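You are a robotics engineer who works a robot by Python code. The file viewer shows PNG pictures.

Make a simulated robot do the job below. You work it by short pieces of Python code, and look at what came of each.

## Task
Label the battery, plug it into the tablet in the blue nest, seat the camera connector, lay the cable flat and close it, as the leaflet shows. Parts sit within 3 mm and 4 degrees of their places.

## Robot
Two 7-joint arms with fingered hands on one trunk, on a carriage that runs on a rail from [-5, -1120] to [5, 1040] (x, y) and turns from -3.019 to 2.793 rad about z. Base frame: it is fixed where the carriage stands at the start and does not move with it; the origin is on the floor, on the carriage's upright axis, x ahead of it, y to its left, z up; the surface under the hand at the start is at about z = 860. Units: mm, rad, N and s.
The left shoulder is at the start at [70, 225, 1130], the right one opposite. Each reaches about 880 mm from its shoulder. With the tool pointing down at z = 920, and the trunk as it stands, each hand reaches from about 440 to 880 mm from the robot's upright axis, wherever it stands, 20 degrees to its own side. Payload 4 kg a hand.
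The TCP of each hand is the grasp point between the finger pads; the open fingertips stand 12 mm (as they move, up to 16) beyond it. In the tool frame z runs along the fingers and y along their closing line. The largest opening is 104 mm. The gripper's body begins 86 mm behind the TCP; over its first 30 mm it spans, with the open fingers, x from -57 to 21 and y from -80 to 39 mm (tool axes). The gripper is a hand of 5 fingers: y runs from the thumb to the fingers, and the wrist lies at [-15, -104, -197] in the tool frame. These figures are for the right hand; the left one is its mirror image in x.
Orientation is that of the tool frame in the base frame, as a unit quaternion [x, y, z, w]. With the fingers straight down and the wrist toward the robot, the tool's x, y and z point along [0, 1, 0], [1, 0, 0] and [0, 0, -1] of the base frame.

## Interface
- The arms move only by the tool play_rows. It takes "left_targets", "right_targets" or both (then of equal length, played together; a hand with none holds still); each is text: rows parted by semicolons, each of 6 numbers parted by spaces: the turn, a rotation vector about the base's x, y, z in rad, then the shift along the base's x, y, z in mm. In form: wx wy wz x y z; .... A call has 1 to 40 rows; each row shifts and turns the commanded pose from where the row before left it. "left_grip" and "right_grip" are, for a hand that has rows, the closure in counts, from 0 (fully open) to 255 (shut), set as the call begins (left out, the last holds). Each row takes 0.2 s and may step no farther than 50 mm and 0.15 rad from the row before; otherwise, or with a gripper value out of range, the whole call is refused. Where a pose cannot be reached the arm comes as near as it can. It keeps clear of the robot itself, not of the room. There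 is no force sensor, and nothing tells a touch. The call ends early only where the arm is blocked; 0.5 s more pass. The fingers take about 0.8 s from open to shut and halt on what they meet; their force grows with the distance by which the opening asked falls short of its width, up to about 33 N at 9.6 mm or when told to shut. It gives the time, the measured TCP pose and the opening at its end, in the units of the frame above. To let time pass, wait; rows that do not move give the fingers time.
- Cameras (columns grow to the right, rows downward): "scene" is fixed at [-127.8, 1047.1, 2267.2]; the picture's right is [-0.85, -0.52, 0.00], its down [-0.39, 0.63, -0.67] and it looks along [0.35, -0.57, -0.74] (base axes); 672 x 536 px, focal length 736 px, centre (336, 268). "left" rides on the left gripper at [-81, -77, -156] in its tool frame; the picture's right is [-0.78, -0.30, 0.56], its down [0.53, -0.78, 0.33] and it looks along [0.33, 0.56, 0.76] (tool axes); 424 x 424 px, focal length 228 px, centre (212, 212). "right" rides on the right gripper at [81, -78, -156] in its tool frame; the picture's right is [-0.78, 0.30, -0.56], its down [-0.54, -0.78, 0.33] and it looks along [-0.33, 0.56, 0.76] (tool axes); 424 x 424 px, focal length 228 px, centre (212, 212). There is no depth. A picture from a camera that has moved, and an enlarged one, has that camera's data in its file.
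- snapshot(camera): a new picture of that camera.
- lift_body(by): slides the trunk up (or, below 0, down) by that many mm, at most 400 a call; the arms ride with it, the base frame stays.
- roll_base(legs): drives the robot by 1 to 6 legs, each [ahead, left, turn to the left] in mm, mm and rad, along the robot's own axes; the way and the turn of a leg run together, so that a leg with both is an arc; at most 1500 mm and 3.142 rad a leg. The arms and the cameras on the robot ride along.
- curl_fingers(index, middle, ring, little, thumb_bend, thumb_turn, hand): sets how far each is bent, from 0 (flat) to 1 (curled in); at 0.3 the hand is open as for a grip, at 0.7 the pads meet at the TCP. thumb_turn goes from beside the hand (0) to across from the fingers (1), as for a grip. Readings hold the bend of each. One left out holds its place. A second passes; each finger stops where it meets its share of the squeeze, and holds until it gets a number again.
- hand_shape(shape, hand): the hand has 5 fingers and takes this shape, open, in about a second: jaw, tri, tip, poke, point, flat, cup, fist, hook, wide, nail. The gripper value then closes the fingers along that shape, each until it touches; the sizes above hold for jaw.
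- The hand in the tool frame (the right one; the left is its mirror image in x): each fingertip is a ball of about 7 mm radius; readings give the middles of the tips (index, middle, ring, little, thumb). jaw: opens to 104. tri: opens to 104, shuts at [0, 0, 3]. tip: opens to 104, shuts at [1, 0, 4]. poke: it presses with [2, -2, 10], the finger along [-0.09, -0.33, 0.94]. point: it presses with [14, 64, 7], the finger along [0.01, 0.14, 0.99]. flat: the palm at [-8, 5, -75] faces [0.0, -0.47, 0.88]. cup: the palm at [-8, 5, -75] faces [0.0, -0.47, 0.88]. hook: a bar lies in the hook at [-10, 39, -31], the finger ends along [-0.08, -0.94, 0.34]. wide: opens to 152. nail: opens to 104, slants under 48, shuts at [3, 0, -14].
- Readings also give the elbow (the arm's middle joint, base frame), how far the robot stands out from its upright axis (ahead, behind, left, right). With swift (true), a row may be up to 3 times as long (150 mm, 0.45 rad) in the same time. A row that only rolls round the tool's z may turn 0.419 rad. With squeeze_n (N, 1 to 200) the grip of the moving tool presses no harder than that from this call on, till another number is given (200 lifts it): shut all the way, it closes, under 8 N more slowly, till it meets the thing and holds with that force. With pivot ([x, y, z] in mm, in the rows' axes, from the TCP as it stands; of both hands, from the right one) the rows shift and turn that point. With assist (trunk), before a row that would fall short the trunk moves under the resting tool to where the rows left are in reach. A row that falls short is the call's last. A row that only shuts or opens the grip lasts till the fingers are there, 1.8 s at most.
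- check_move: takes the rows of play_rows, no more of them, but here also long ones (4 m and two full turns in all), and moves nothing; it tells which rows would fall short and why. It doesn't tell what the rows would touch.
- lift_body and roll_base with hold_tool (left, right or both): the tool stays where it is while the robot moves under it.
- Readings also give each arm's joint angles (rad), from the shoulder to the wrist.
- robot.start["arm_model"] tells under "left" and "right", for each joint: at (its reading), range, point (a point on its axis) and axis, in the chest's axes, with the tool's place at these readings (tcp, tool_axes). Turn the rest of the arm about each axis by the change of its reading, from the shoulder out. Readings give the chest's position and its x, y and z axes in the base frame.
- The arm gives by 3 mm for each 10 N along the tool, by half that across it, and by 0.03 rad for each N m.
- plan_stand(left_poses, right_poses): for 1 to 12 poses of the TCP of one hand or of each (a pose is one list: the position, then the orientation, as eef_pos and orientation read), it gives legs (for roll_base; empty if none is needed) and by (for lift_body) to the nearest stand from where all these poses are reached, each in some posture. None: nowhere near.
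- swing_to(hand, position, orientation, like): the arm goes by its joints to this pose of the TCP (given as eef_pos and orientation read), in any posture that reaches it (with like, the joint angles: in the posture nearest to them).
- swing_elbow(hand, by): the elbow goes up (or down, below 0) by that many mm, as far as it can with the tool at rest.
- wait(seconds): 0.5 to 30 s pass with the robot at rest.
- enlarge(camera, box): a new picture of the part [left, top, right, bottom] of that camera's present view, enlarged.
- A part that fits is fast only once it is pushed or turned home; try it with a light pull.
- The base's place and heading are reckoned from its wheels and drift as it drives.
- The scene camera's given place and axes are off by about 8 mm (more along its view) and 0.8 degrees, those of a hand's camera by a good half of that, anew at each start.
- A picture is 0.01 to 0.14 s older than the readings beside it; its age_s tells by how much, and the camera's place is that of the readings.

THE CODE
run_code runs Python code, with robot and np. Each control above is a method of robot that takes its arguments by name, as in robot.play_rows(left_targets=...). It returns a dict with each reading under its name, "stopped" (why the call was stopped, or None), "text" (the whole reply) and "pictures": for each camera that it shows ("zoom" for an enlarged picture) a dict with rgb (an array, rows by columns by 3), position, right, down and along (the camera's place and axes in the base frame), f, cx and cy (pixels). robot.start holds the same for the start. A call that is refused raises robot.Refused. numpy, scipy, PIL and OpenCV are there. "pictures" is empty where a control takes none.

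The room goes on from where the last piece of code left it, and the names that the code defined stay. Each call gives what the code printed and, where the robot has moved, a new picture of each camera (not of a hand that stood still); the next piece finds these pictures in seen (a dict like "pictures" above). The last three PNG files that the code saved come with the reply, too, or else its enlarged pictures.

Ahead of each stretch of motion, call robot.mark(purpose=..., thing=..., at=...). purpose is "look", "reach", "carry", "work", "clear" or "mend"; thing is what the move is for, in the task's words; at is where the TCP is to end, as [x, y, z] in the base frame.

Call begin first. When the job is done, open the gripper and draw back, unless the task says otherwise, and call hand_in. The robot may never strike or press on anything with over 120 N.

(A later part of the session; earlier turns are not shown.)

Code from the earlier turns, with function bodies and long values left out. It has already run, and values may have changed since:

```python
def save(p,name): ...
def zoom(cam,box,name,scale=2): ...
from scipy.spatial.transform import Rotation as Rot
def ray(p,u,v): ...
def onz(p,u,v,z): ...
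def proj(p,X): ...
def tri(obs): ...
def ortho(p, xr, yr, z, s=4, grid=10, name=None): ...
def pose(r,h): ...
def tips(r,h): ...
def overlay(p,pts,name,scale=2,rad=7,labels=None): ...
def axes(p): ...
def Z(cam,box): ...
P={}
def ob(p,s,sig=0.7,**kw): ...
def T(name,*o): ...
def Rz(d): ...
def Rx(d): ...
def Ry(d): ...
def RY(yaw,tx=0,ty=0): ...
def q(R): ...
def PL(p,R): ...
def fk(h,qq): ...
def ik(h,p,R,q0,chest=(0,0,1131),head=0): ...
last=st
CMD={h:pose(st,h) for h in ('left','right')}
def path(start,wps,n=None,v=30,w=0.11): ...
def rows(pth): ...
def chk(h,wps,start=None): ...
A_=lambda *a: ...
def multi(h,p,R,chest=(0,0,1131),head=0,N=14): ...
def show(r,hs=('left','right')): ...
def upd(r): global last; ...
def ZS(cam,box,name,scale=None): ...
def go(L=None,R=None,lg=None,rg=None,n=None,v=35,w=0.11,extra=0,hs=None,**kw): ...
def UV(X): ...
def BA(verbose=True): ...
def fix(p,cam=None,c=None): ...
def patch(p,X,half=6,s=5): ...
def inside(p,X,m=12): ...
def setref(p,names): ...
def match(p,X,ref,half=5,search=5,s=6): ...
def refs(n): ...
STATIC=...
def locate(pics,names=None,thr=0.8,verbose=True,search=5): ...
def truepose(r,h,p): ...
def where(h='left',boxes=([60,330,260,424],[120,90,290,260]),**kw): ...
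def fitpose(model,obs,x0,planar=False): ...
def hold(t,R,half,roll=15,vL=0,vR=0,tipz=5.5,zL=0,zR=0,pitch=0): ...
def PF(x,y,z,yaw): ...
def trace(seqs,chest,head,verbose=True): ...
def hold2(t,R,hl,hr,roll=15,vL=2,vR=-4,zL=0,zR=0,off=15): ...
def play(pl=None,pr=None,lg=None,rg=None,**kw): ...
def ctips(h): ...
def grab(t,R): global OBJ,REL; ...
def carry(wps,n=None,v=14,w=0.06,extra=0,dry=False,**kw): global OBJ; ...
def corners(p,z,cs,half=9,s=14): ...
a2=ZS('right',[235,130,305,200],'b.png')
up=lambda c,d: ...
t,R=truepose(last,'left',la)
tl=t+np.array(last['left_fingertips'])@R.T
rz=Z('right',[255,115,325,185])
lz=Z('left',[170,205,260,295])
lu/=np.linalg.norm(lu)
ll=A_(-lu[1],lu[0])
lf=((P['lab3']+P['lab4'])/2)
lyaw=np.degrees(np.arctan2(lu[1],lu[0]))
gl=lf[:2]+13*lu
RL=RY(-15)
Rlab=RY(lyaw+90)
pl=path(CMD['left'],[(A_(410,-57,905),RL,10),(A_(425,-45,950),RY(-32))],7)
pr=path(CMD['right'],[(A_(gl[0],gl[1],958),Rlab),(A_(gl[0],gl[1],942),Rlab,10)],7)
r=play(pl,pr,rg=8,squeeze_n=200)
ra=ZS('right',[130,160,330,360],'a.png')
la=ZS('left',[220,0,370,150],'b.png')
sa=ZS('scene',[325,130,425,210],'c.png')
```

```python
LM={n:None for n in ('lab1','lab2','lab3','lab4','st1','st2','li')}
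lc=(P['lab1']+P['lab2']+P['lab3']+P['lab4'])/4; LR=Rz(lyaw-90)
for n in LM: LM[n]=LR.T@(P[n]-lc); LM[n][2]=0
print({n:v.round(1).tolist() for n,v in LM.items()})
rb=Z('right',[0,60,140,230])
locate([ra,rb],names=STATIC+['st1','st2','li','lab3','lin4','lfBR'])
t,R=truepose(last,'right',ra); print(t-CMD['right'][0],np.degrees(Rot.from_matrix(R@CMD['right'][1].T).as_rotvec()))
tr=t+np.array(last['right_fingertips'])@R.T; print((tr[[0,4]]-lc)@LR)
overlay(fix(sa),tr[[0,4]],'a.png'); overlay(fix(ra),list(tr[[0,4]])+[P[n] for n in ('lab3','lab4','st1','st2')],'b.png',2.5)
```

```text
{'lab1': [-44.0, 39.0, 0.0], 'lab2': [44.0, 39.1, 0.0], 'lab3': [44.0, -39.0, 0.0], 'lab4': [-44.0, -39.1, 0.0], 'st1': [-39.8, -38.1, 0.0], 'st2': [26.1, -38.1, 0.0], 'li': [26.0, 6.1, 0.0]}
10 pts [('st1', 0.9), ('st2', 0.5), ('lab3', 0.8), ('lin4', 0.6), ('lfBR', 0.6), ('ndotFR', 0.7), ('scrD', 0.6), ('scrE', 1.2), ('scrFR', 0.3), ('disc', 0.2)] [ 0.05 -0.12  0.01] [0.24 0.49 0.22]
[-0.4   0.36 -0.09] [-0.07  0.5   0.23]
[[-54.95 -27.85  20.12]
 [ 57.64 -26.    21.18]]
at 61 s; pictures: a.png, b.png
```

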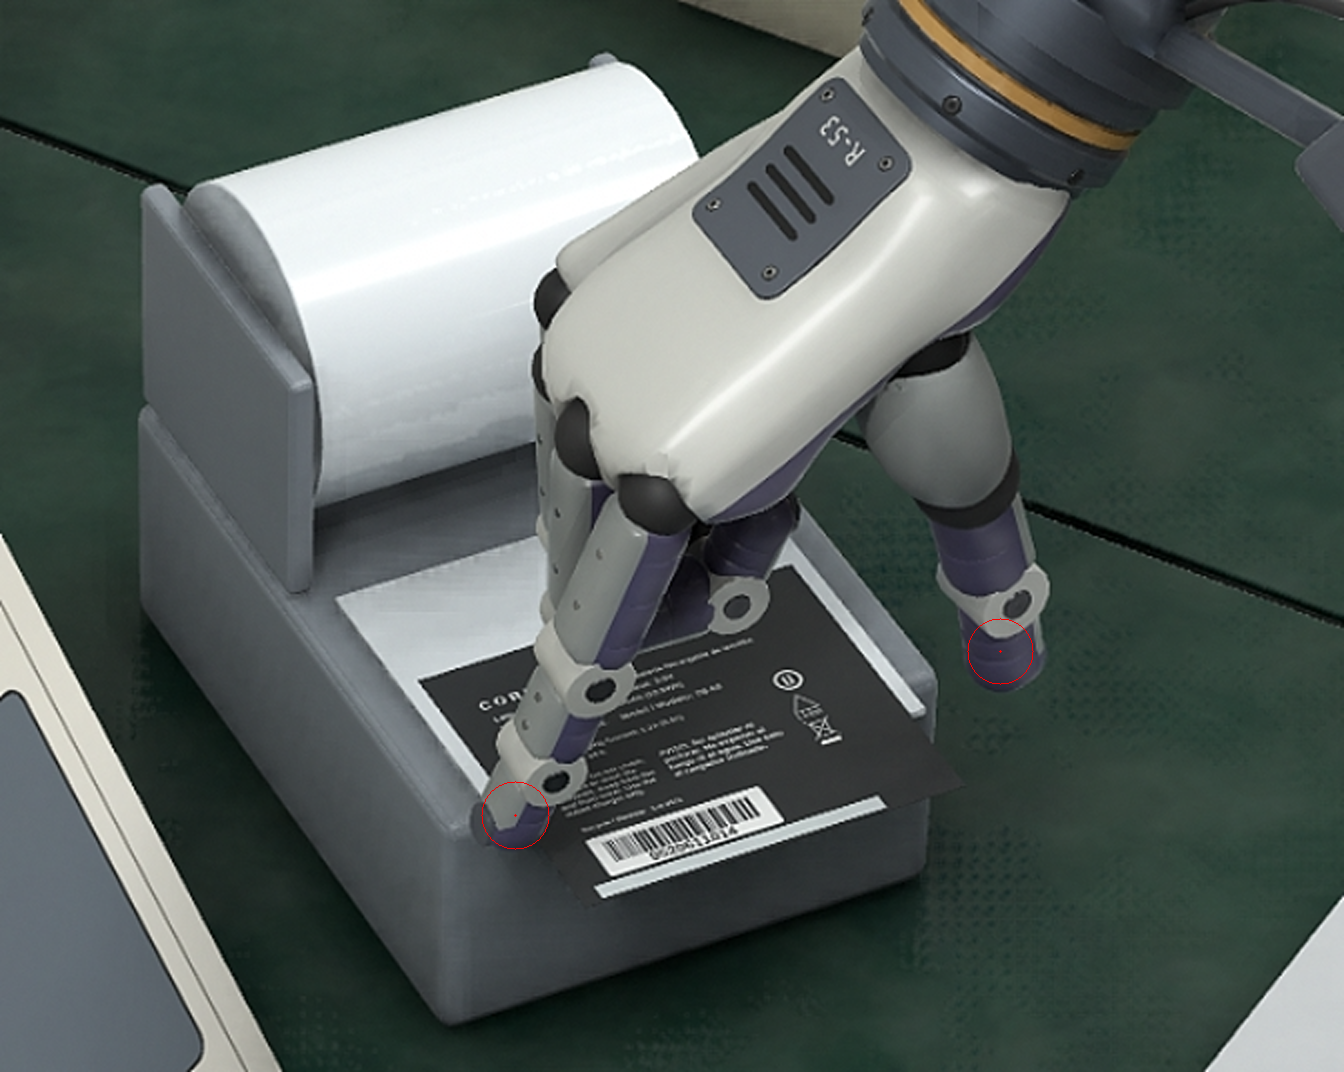

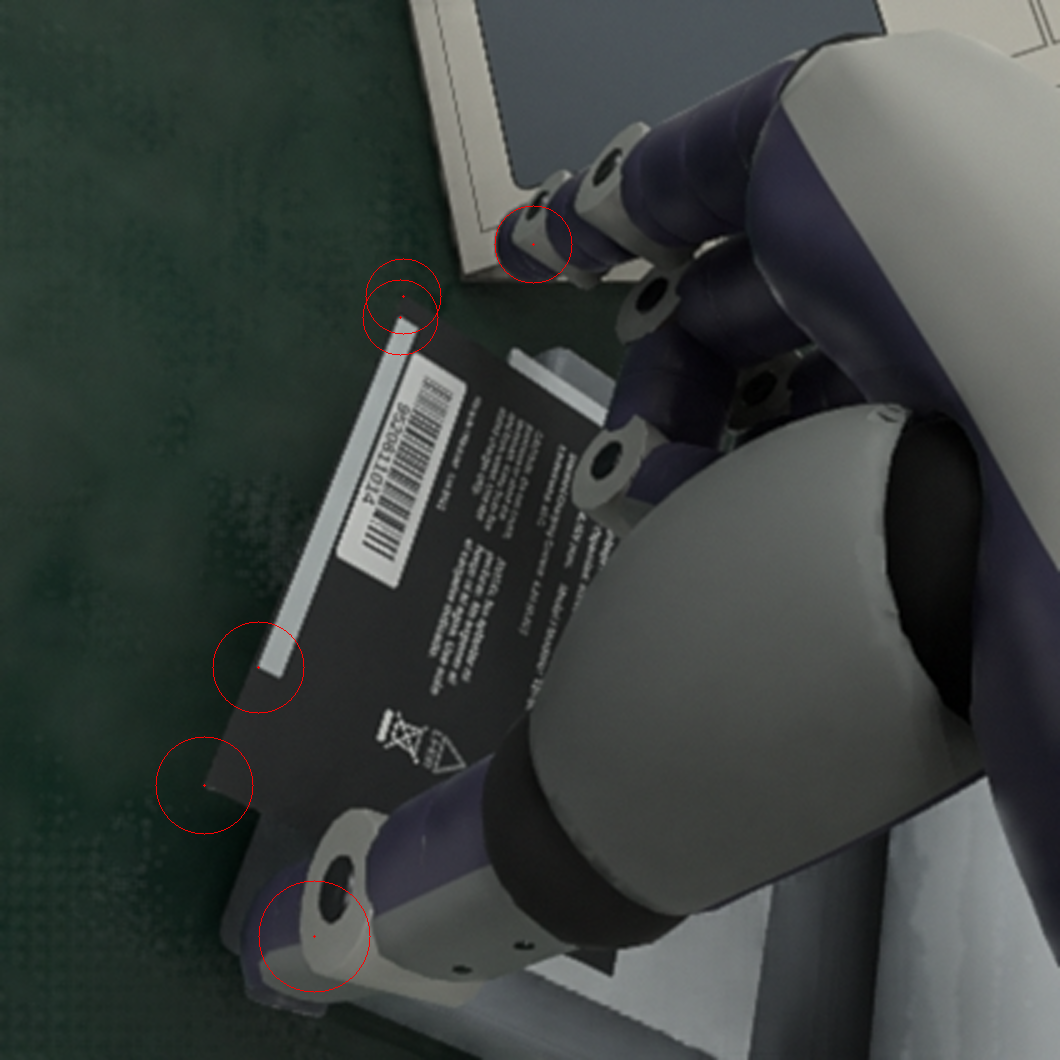

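```python
gl2=gl+1.3*ll+0.8*lu
r=go(R=[(A_(gl2[0],gl2[1],919.5),Rlab)],n=5,squeeze_n=2.5)
r=go(R=[CMD['right']],n=1,rg=255,squeeze_n=2.5)
ra=ZS('right',[130,160,330,360],'a.png'); sa=ZS('scene',[335,150,410,210],'c.png')
```

```text
rows 5
t 64.3 stopped None
right [ 572.2 -329.8  919.7] err [0.68 0.23 0.2 ] [-0.12  0.4   0.16] gap 93.9 q [1.306, 1.072, -1.712, 1.421, 2.051, -0.71, -0.942] elbow [245.4, -514.8, 1239.5]
   tips [[1.0, 54.9, 2.4], [-8.7, -4.2, -47.2], [-24.1, -7.2, -55.2], [-35.8, -7.9, -61.4], [-0.4, -57.7, 2.0]] [0.32, 0.93, 0.95, 0.96, 0.35, 0.97]
rows 1
t 65.5 stopped None
right [ 570.5 -330.6  919.5] err [-1.02 -0.57  0.  ] [-0.12  0.4   0.16] gap 87.6 q [1.306, 1.073, -1.712, 1.422, 2.049, -0.71, -0.942] elbow [245.4, -514.8, 1239.5]
   tips [[1.4, 50.8, 4.9], [-9.3, -4.3, -50.7], [-25.1, -6.6, -59.1], [-37.3, -6.5, -64.9], [-0.4, -50.3, 3.7]] [0.35, 0.96, 0.97, 0.98, 0.38, 0.98]
at 66 s; pictures: scene, right, a.png, c.png
```

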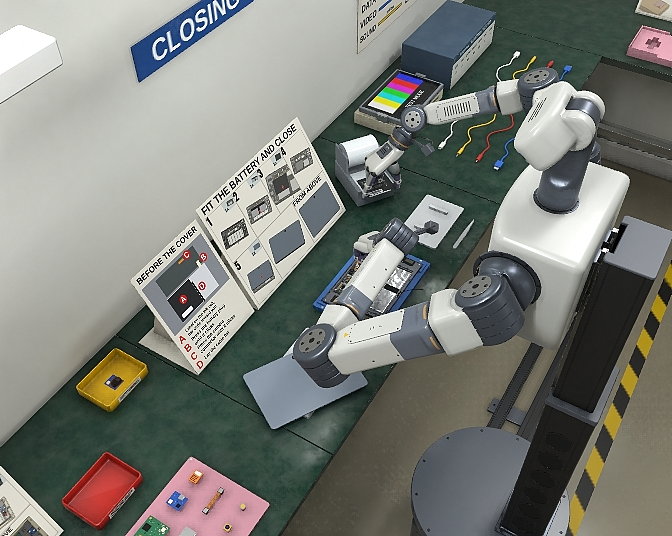

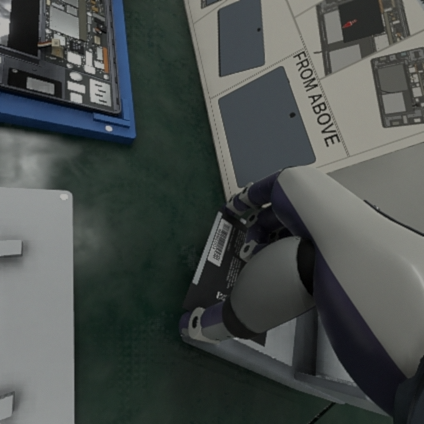

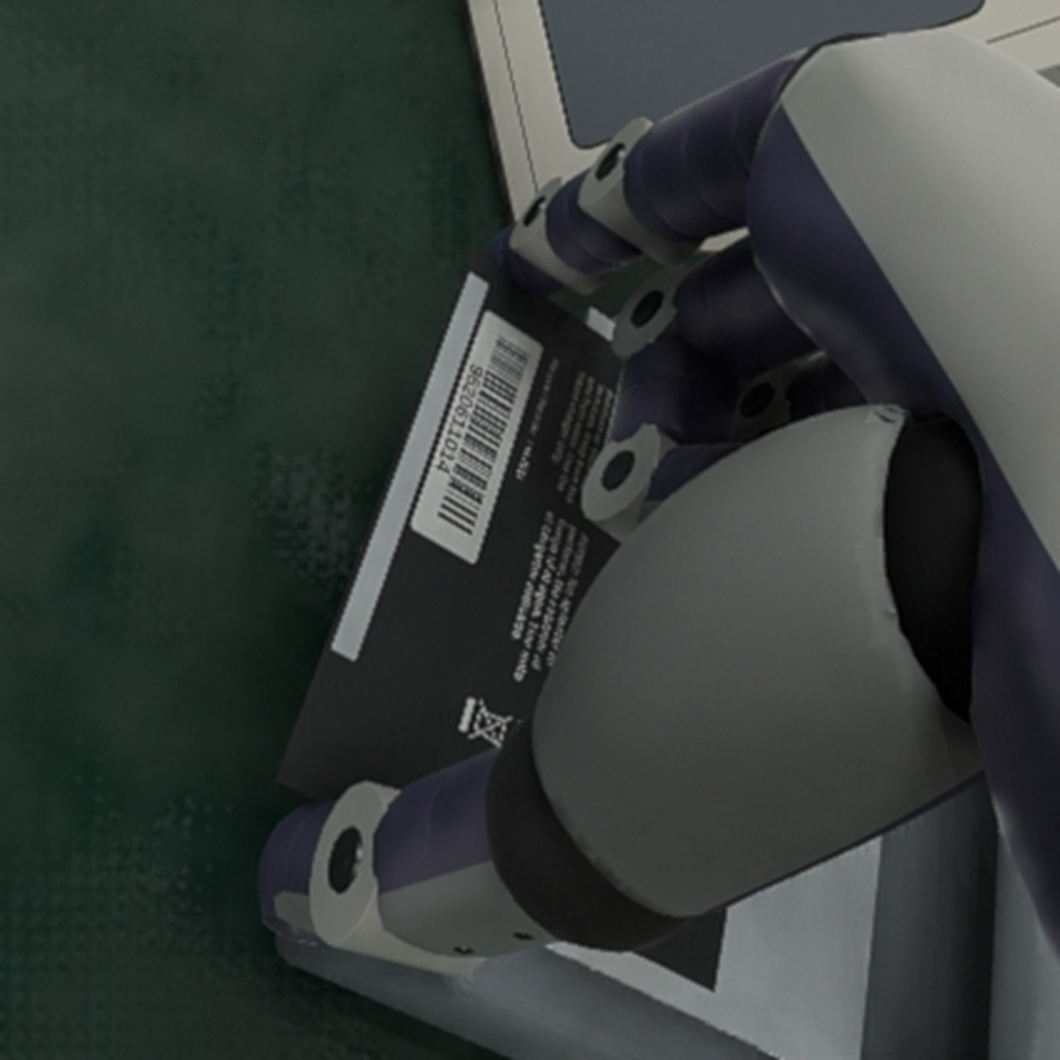

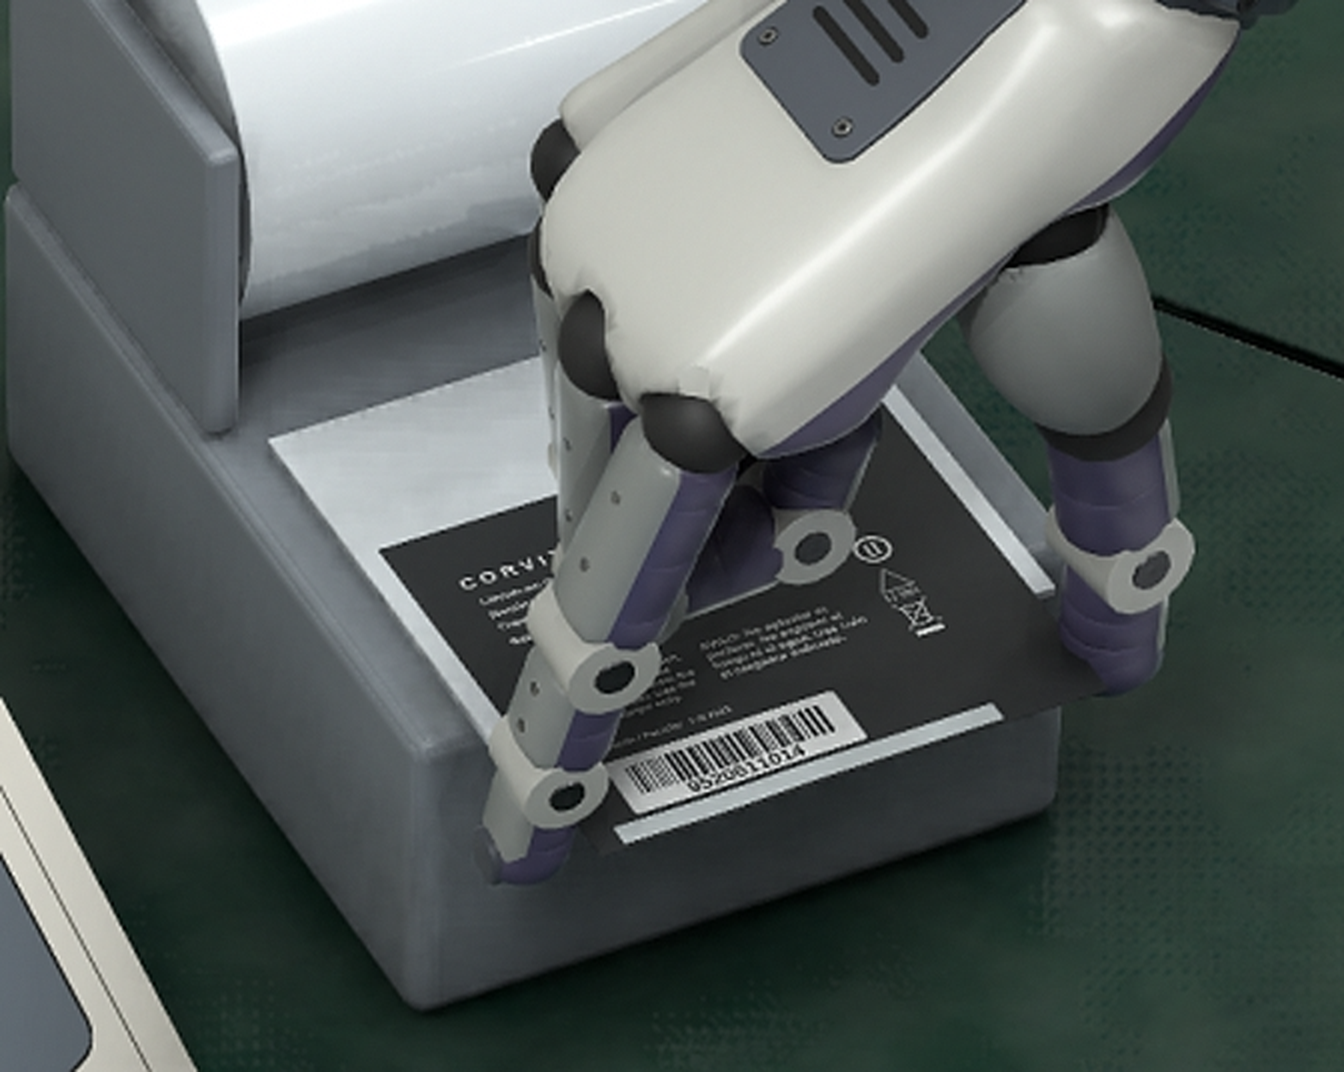

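```python
robot.mark(purpose='carry',thing='label',at=[385,-23,892])
r=go(R=[(A_(gl2[0],gl2[1],929.5),Rlab)],n=4)
ra=ZS('right',[130,160,330,360],'a.png'); sa=ZS('scene',[335,150,410,210],'c.png')
```

```text
rows 4
t 66.8 stopped None
right [ 570.7 -330.6  930.3] err [-0.82 -0.57  0.8 ] [-0.04  0.25  0.16] gap 87.4 q [1.323, 1.08, -1.709, 1.435, 2.039, -0.728, -0.925] elbow [238.5, -516.2, 1241.1]
   tips [[1.4, 49.8, 4.3], [-8.5, -3.5, -51.6], [-24.9, -6.2, -59.7], [-36.6, -7.0, -65.3], [-0.4, -50.3, 3.7]] [0.36, 0.96, 0.98, 0.99, 0.38, 0.98]
at 67 s; pictures: scene, right, a.png, c.png
```

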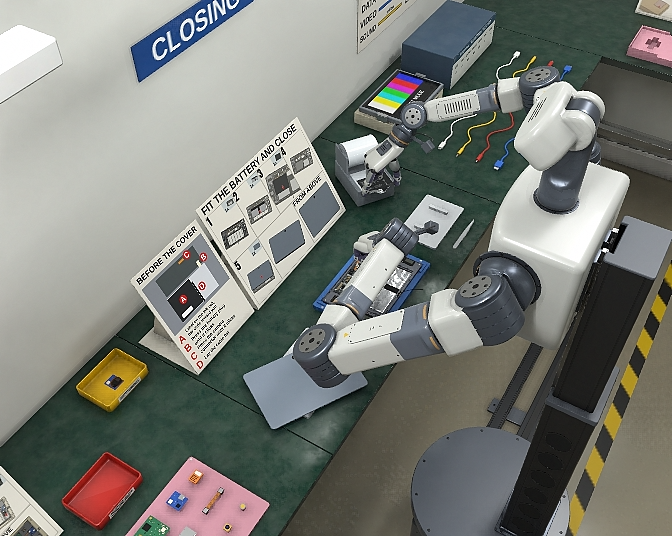

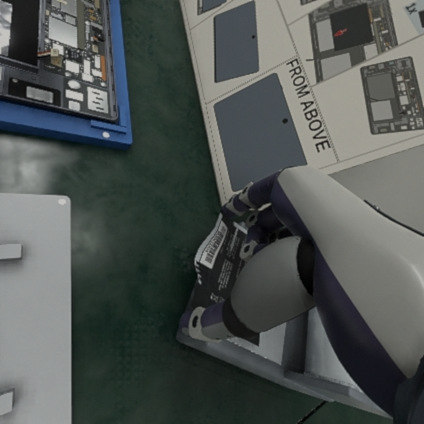

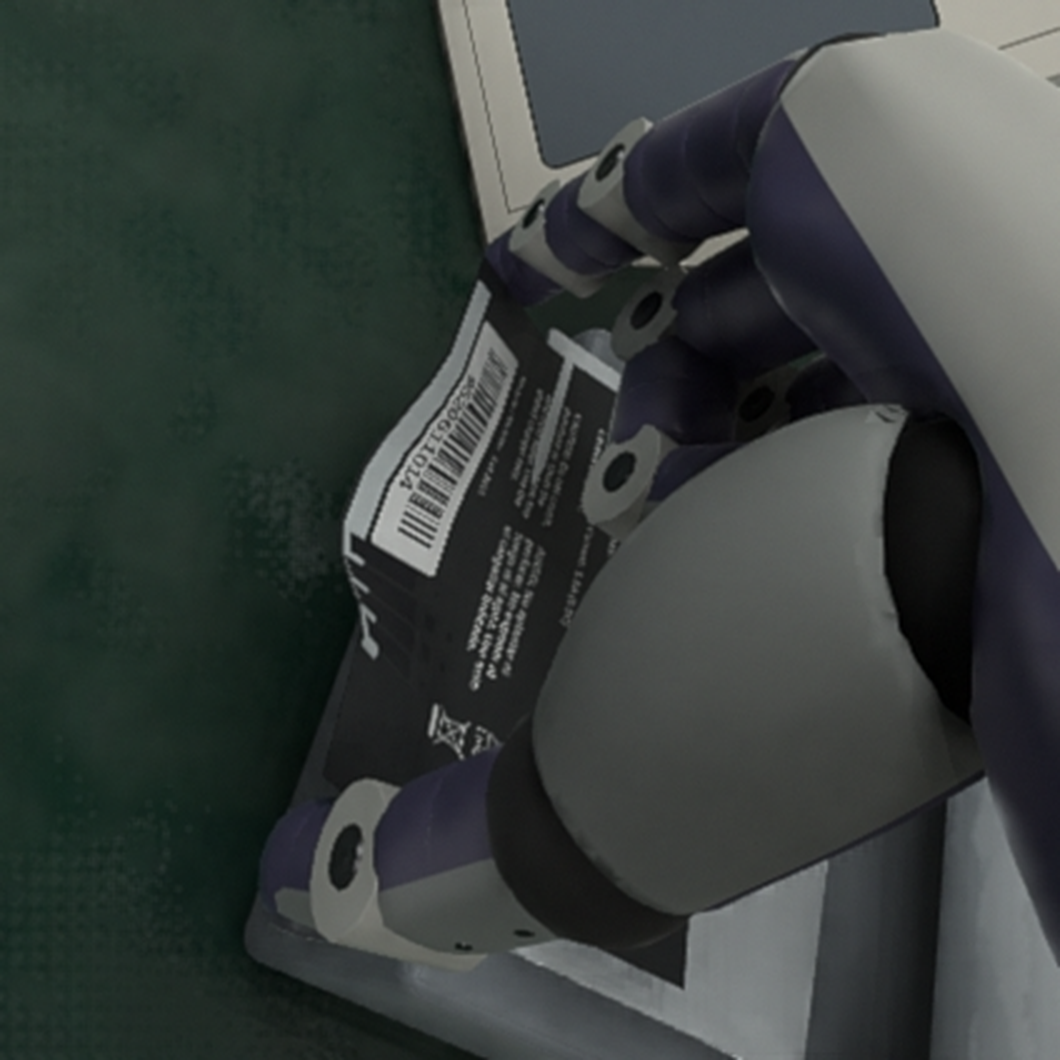

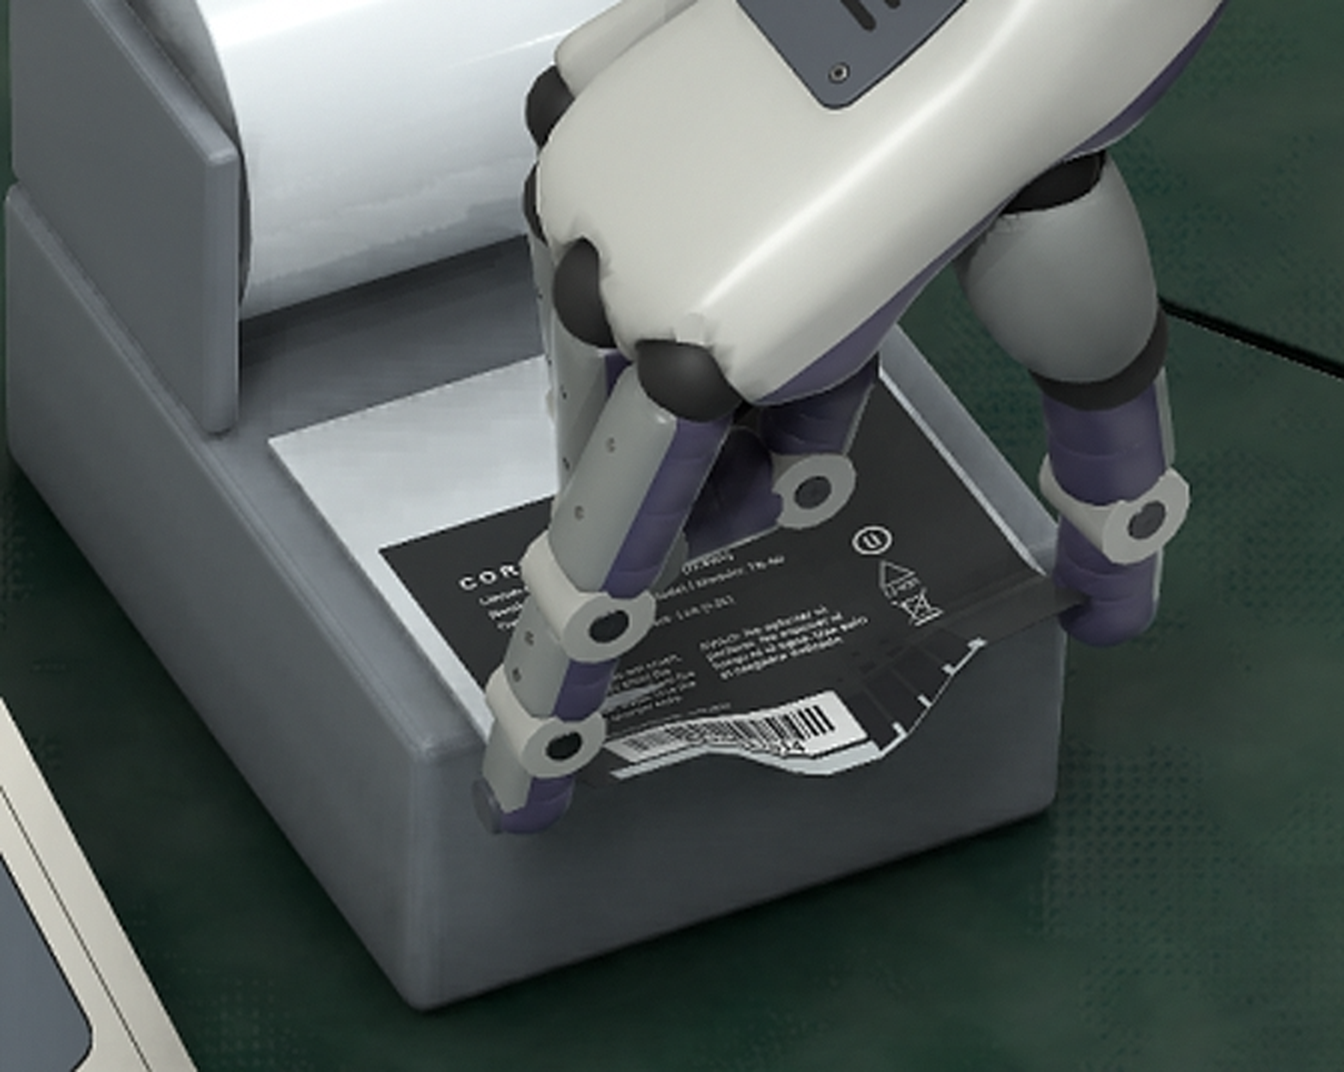

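```python
la=ZS('left',[205,0,295,60],'a.png'); rb=ZS('right',[180,200,270,320],'b.png'); sb=ZS('scene',[358,172,402,206],'c.png')
```

```text
at 67 s; pictures: a.png, b.png, c.png
```

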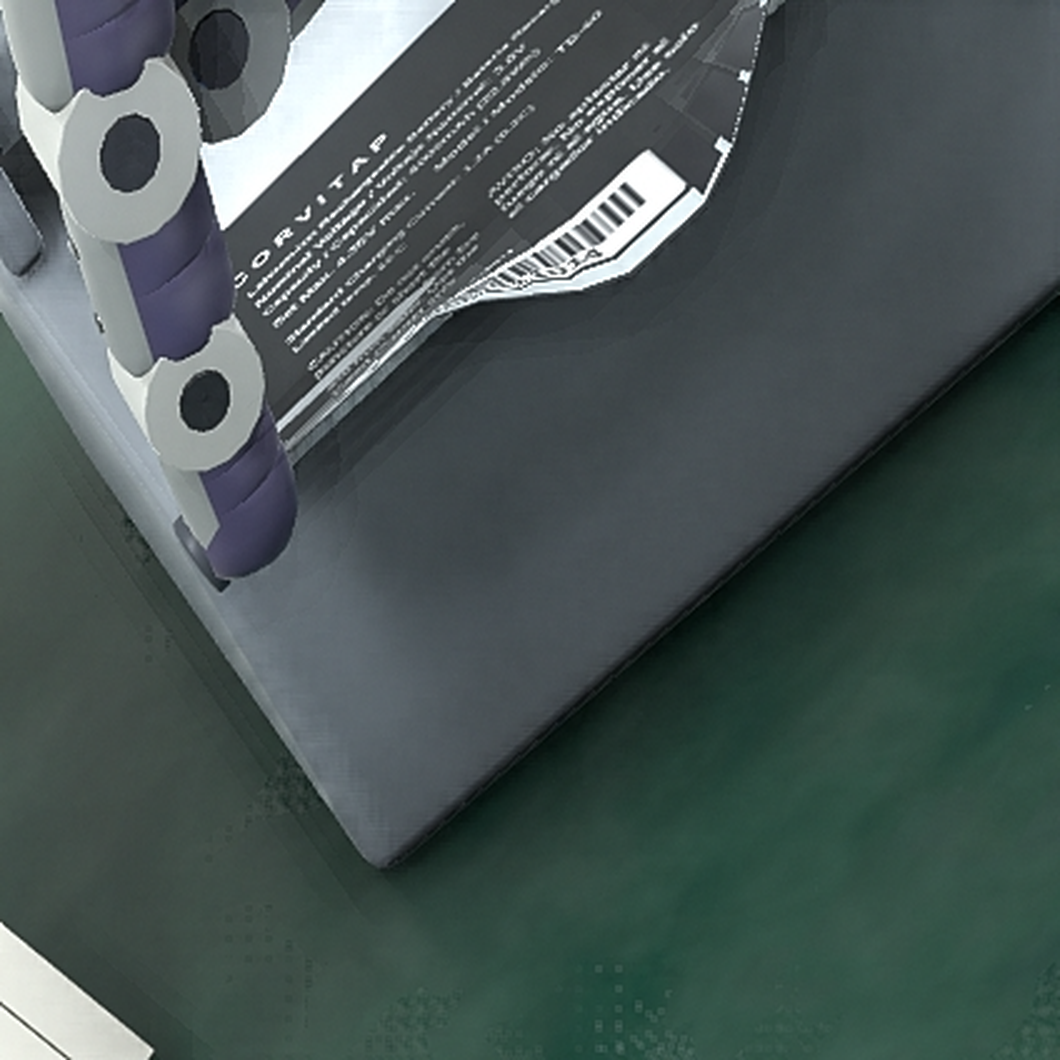

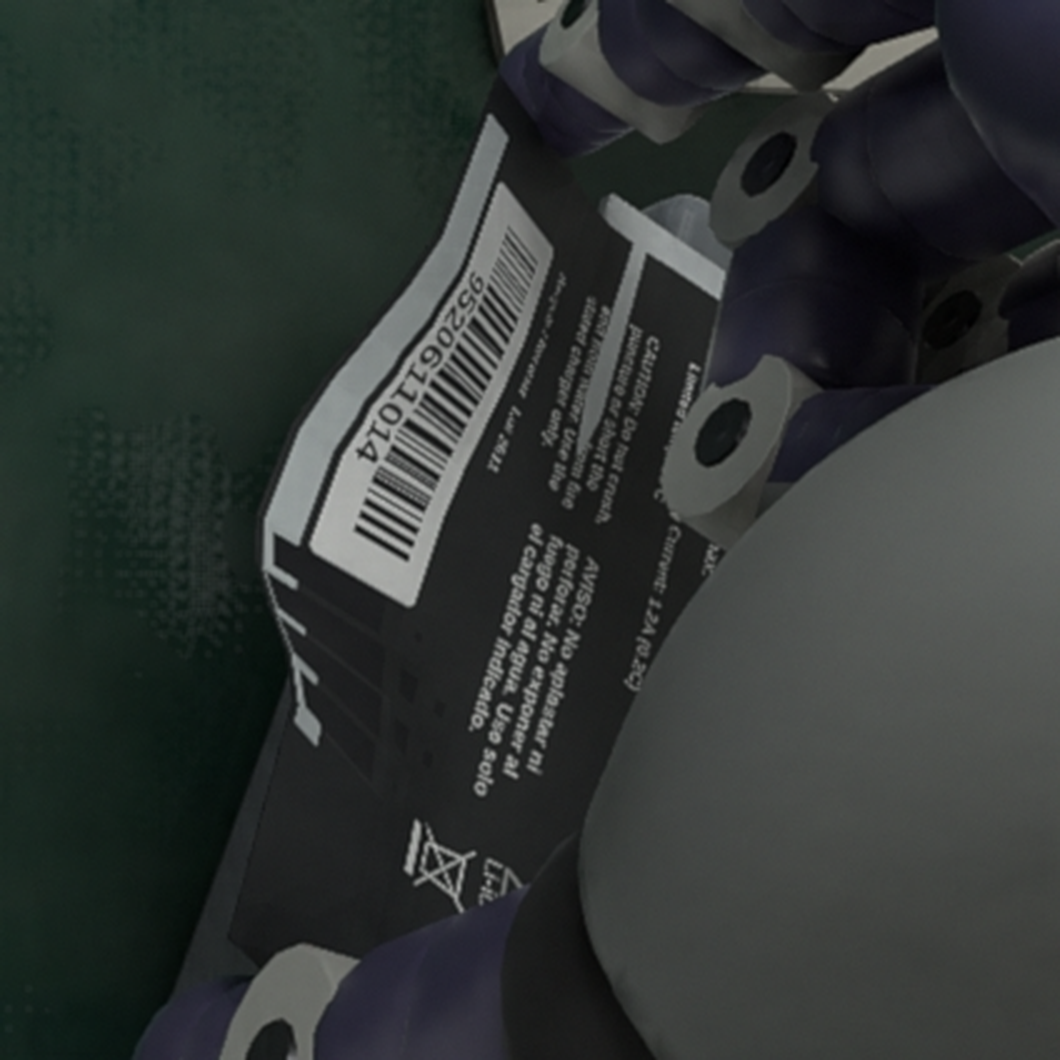

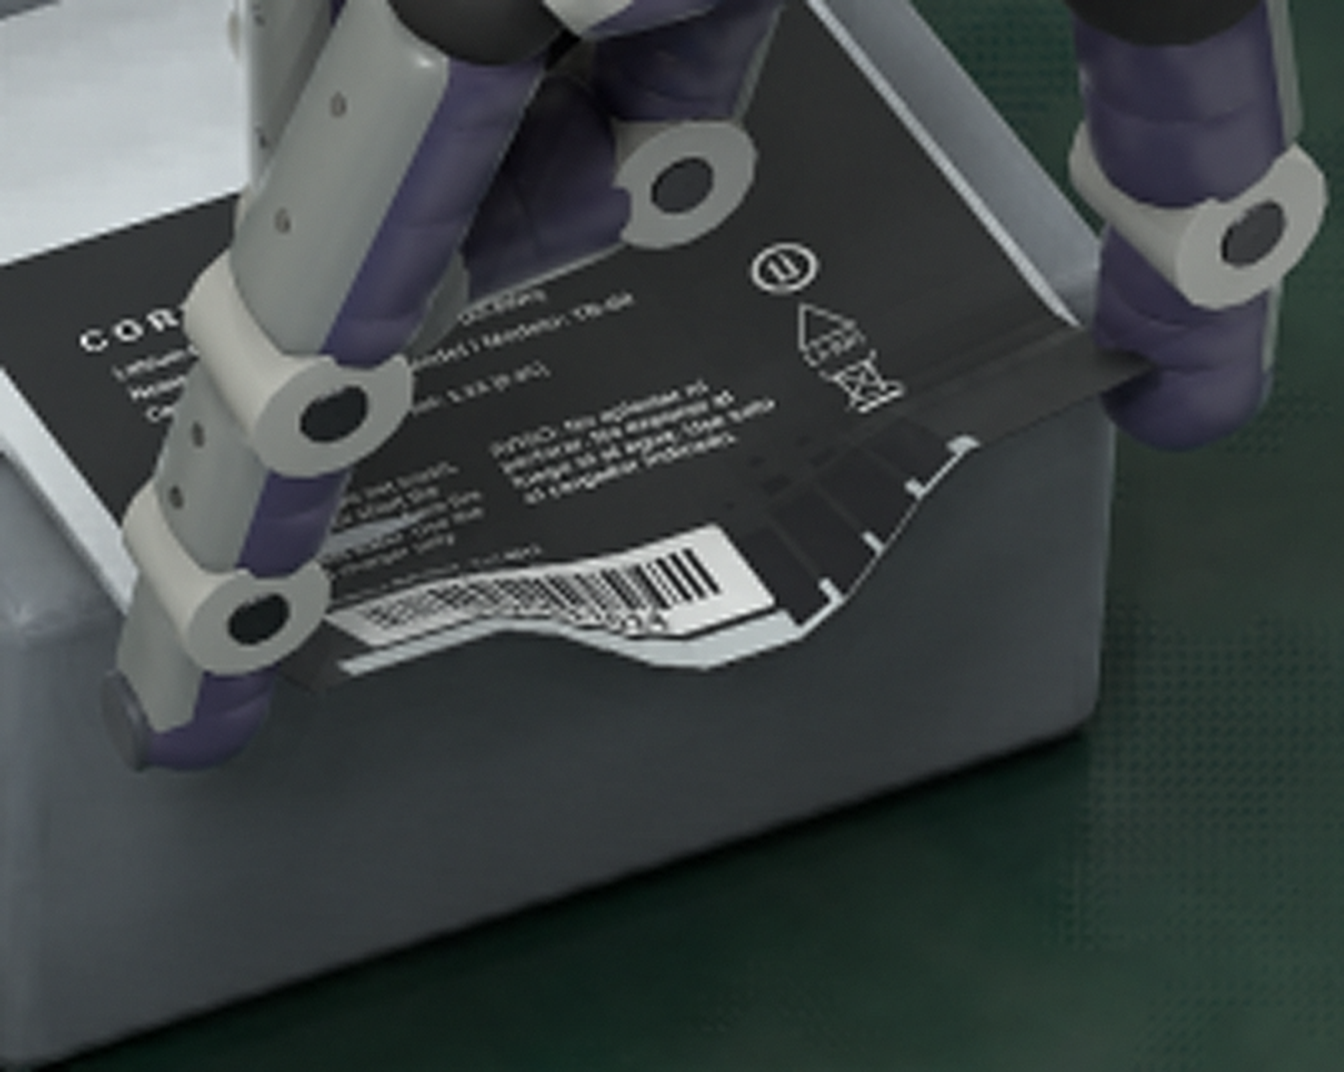

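```python
import inspect
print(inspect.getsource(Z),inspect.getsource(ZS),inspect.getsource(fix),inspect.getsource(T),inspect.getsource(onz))
a=ZS('right',[0,0,424,424],'a.png')
b=ZS('scene',[0,0,672,536],'b.png')
fp=fix(b); print(proj(fp,A_(575,-335,930)), proj(fp,A_(410,-23,880)))
```

```text
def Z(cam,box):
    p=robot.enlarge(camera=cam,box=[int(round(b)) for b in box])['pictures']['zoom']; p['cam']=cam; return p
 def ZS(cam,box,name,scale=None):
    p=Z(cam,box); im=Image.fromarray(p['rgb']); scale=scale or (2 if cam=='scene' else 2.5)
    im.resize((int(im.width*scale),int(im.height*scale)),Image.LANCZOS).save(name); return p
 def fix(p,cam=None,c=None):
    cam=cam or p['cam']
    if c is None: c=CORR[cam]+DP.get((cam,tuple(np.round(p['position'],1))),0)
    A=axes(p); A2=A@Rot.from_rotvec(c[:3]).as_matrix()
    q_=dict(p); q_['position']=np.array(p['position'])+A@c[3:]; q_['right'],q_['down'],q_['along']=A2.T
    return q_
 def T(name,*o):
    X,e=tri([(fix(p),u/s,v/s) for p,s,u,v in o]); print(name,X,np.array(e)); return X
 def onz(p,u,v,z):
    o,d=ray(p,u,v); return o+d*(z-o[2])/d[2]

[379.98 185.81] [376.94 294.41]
at 67 s; pictures: a.png, b.png
```

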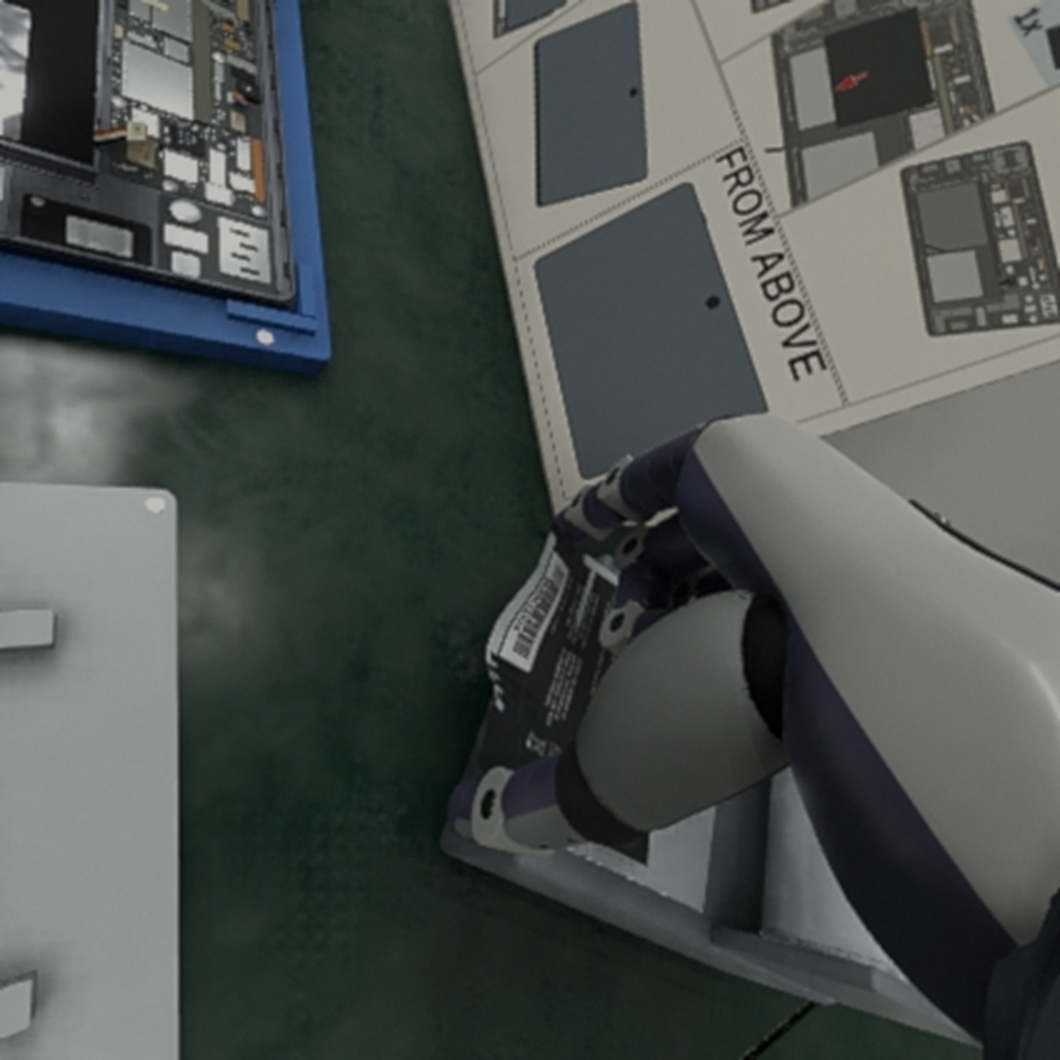

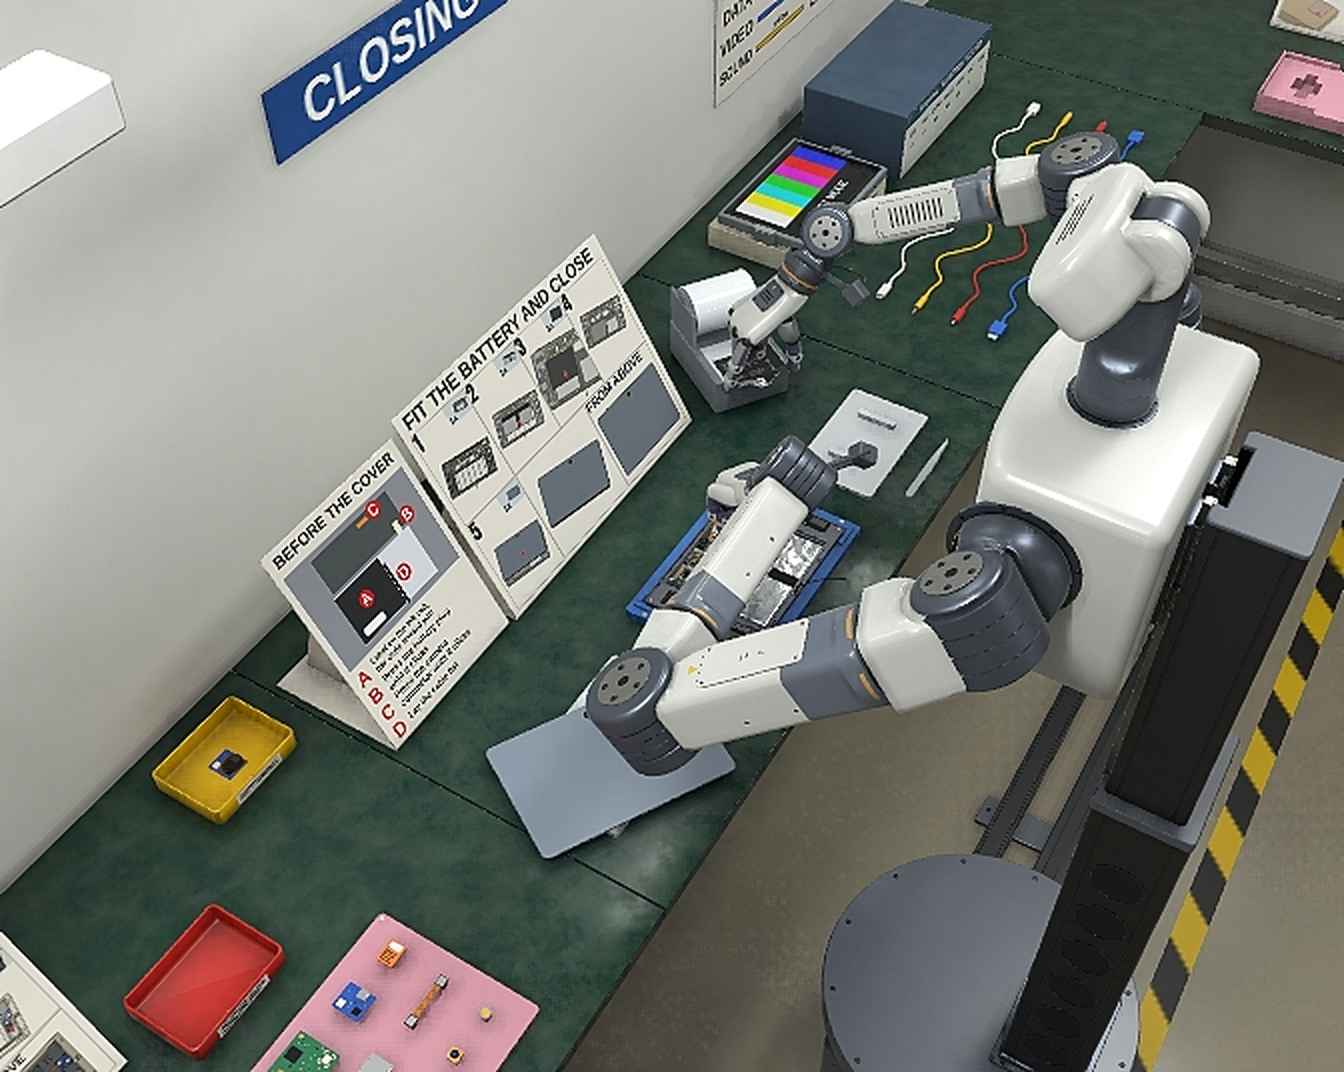

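```python
a=ZS('right',[165,195,305,365],'a.png')
b=ZS('scene',[345,150,415,215],'b.png')
print(proj(fix(Z('left',[0,0,424,424])),A_(575,-335,930)))
c=ZS('left',[0,0,424,424],'c.png')
```

```text
[253.54   7.04]
at 67 s; pictures: a.png, b.png, c.png
```

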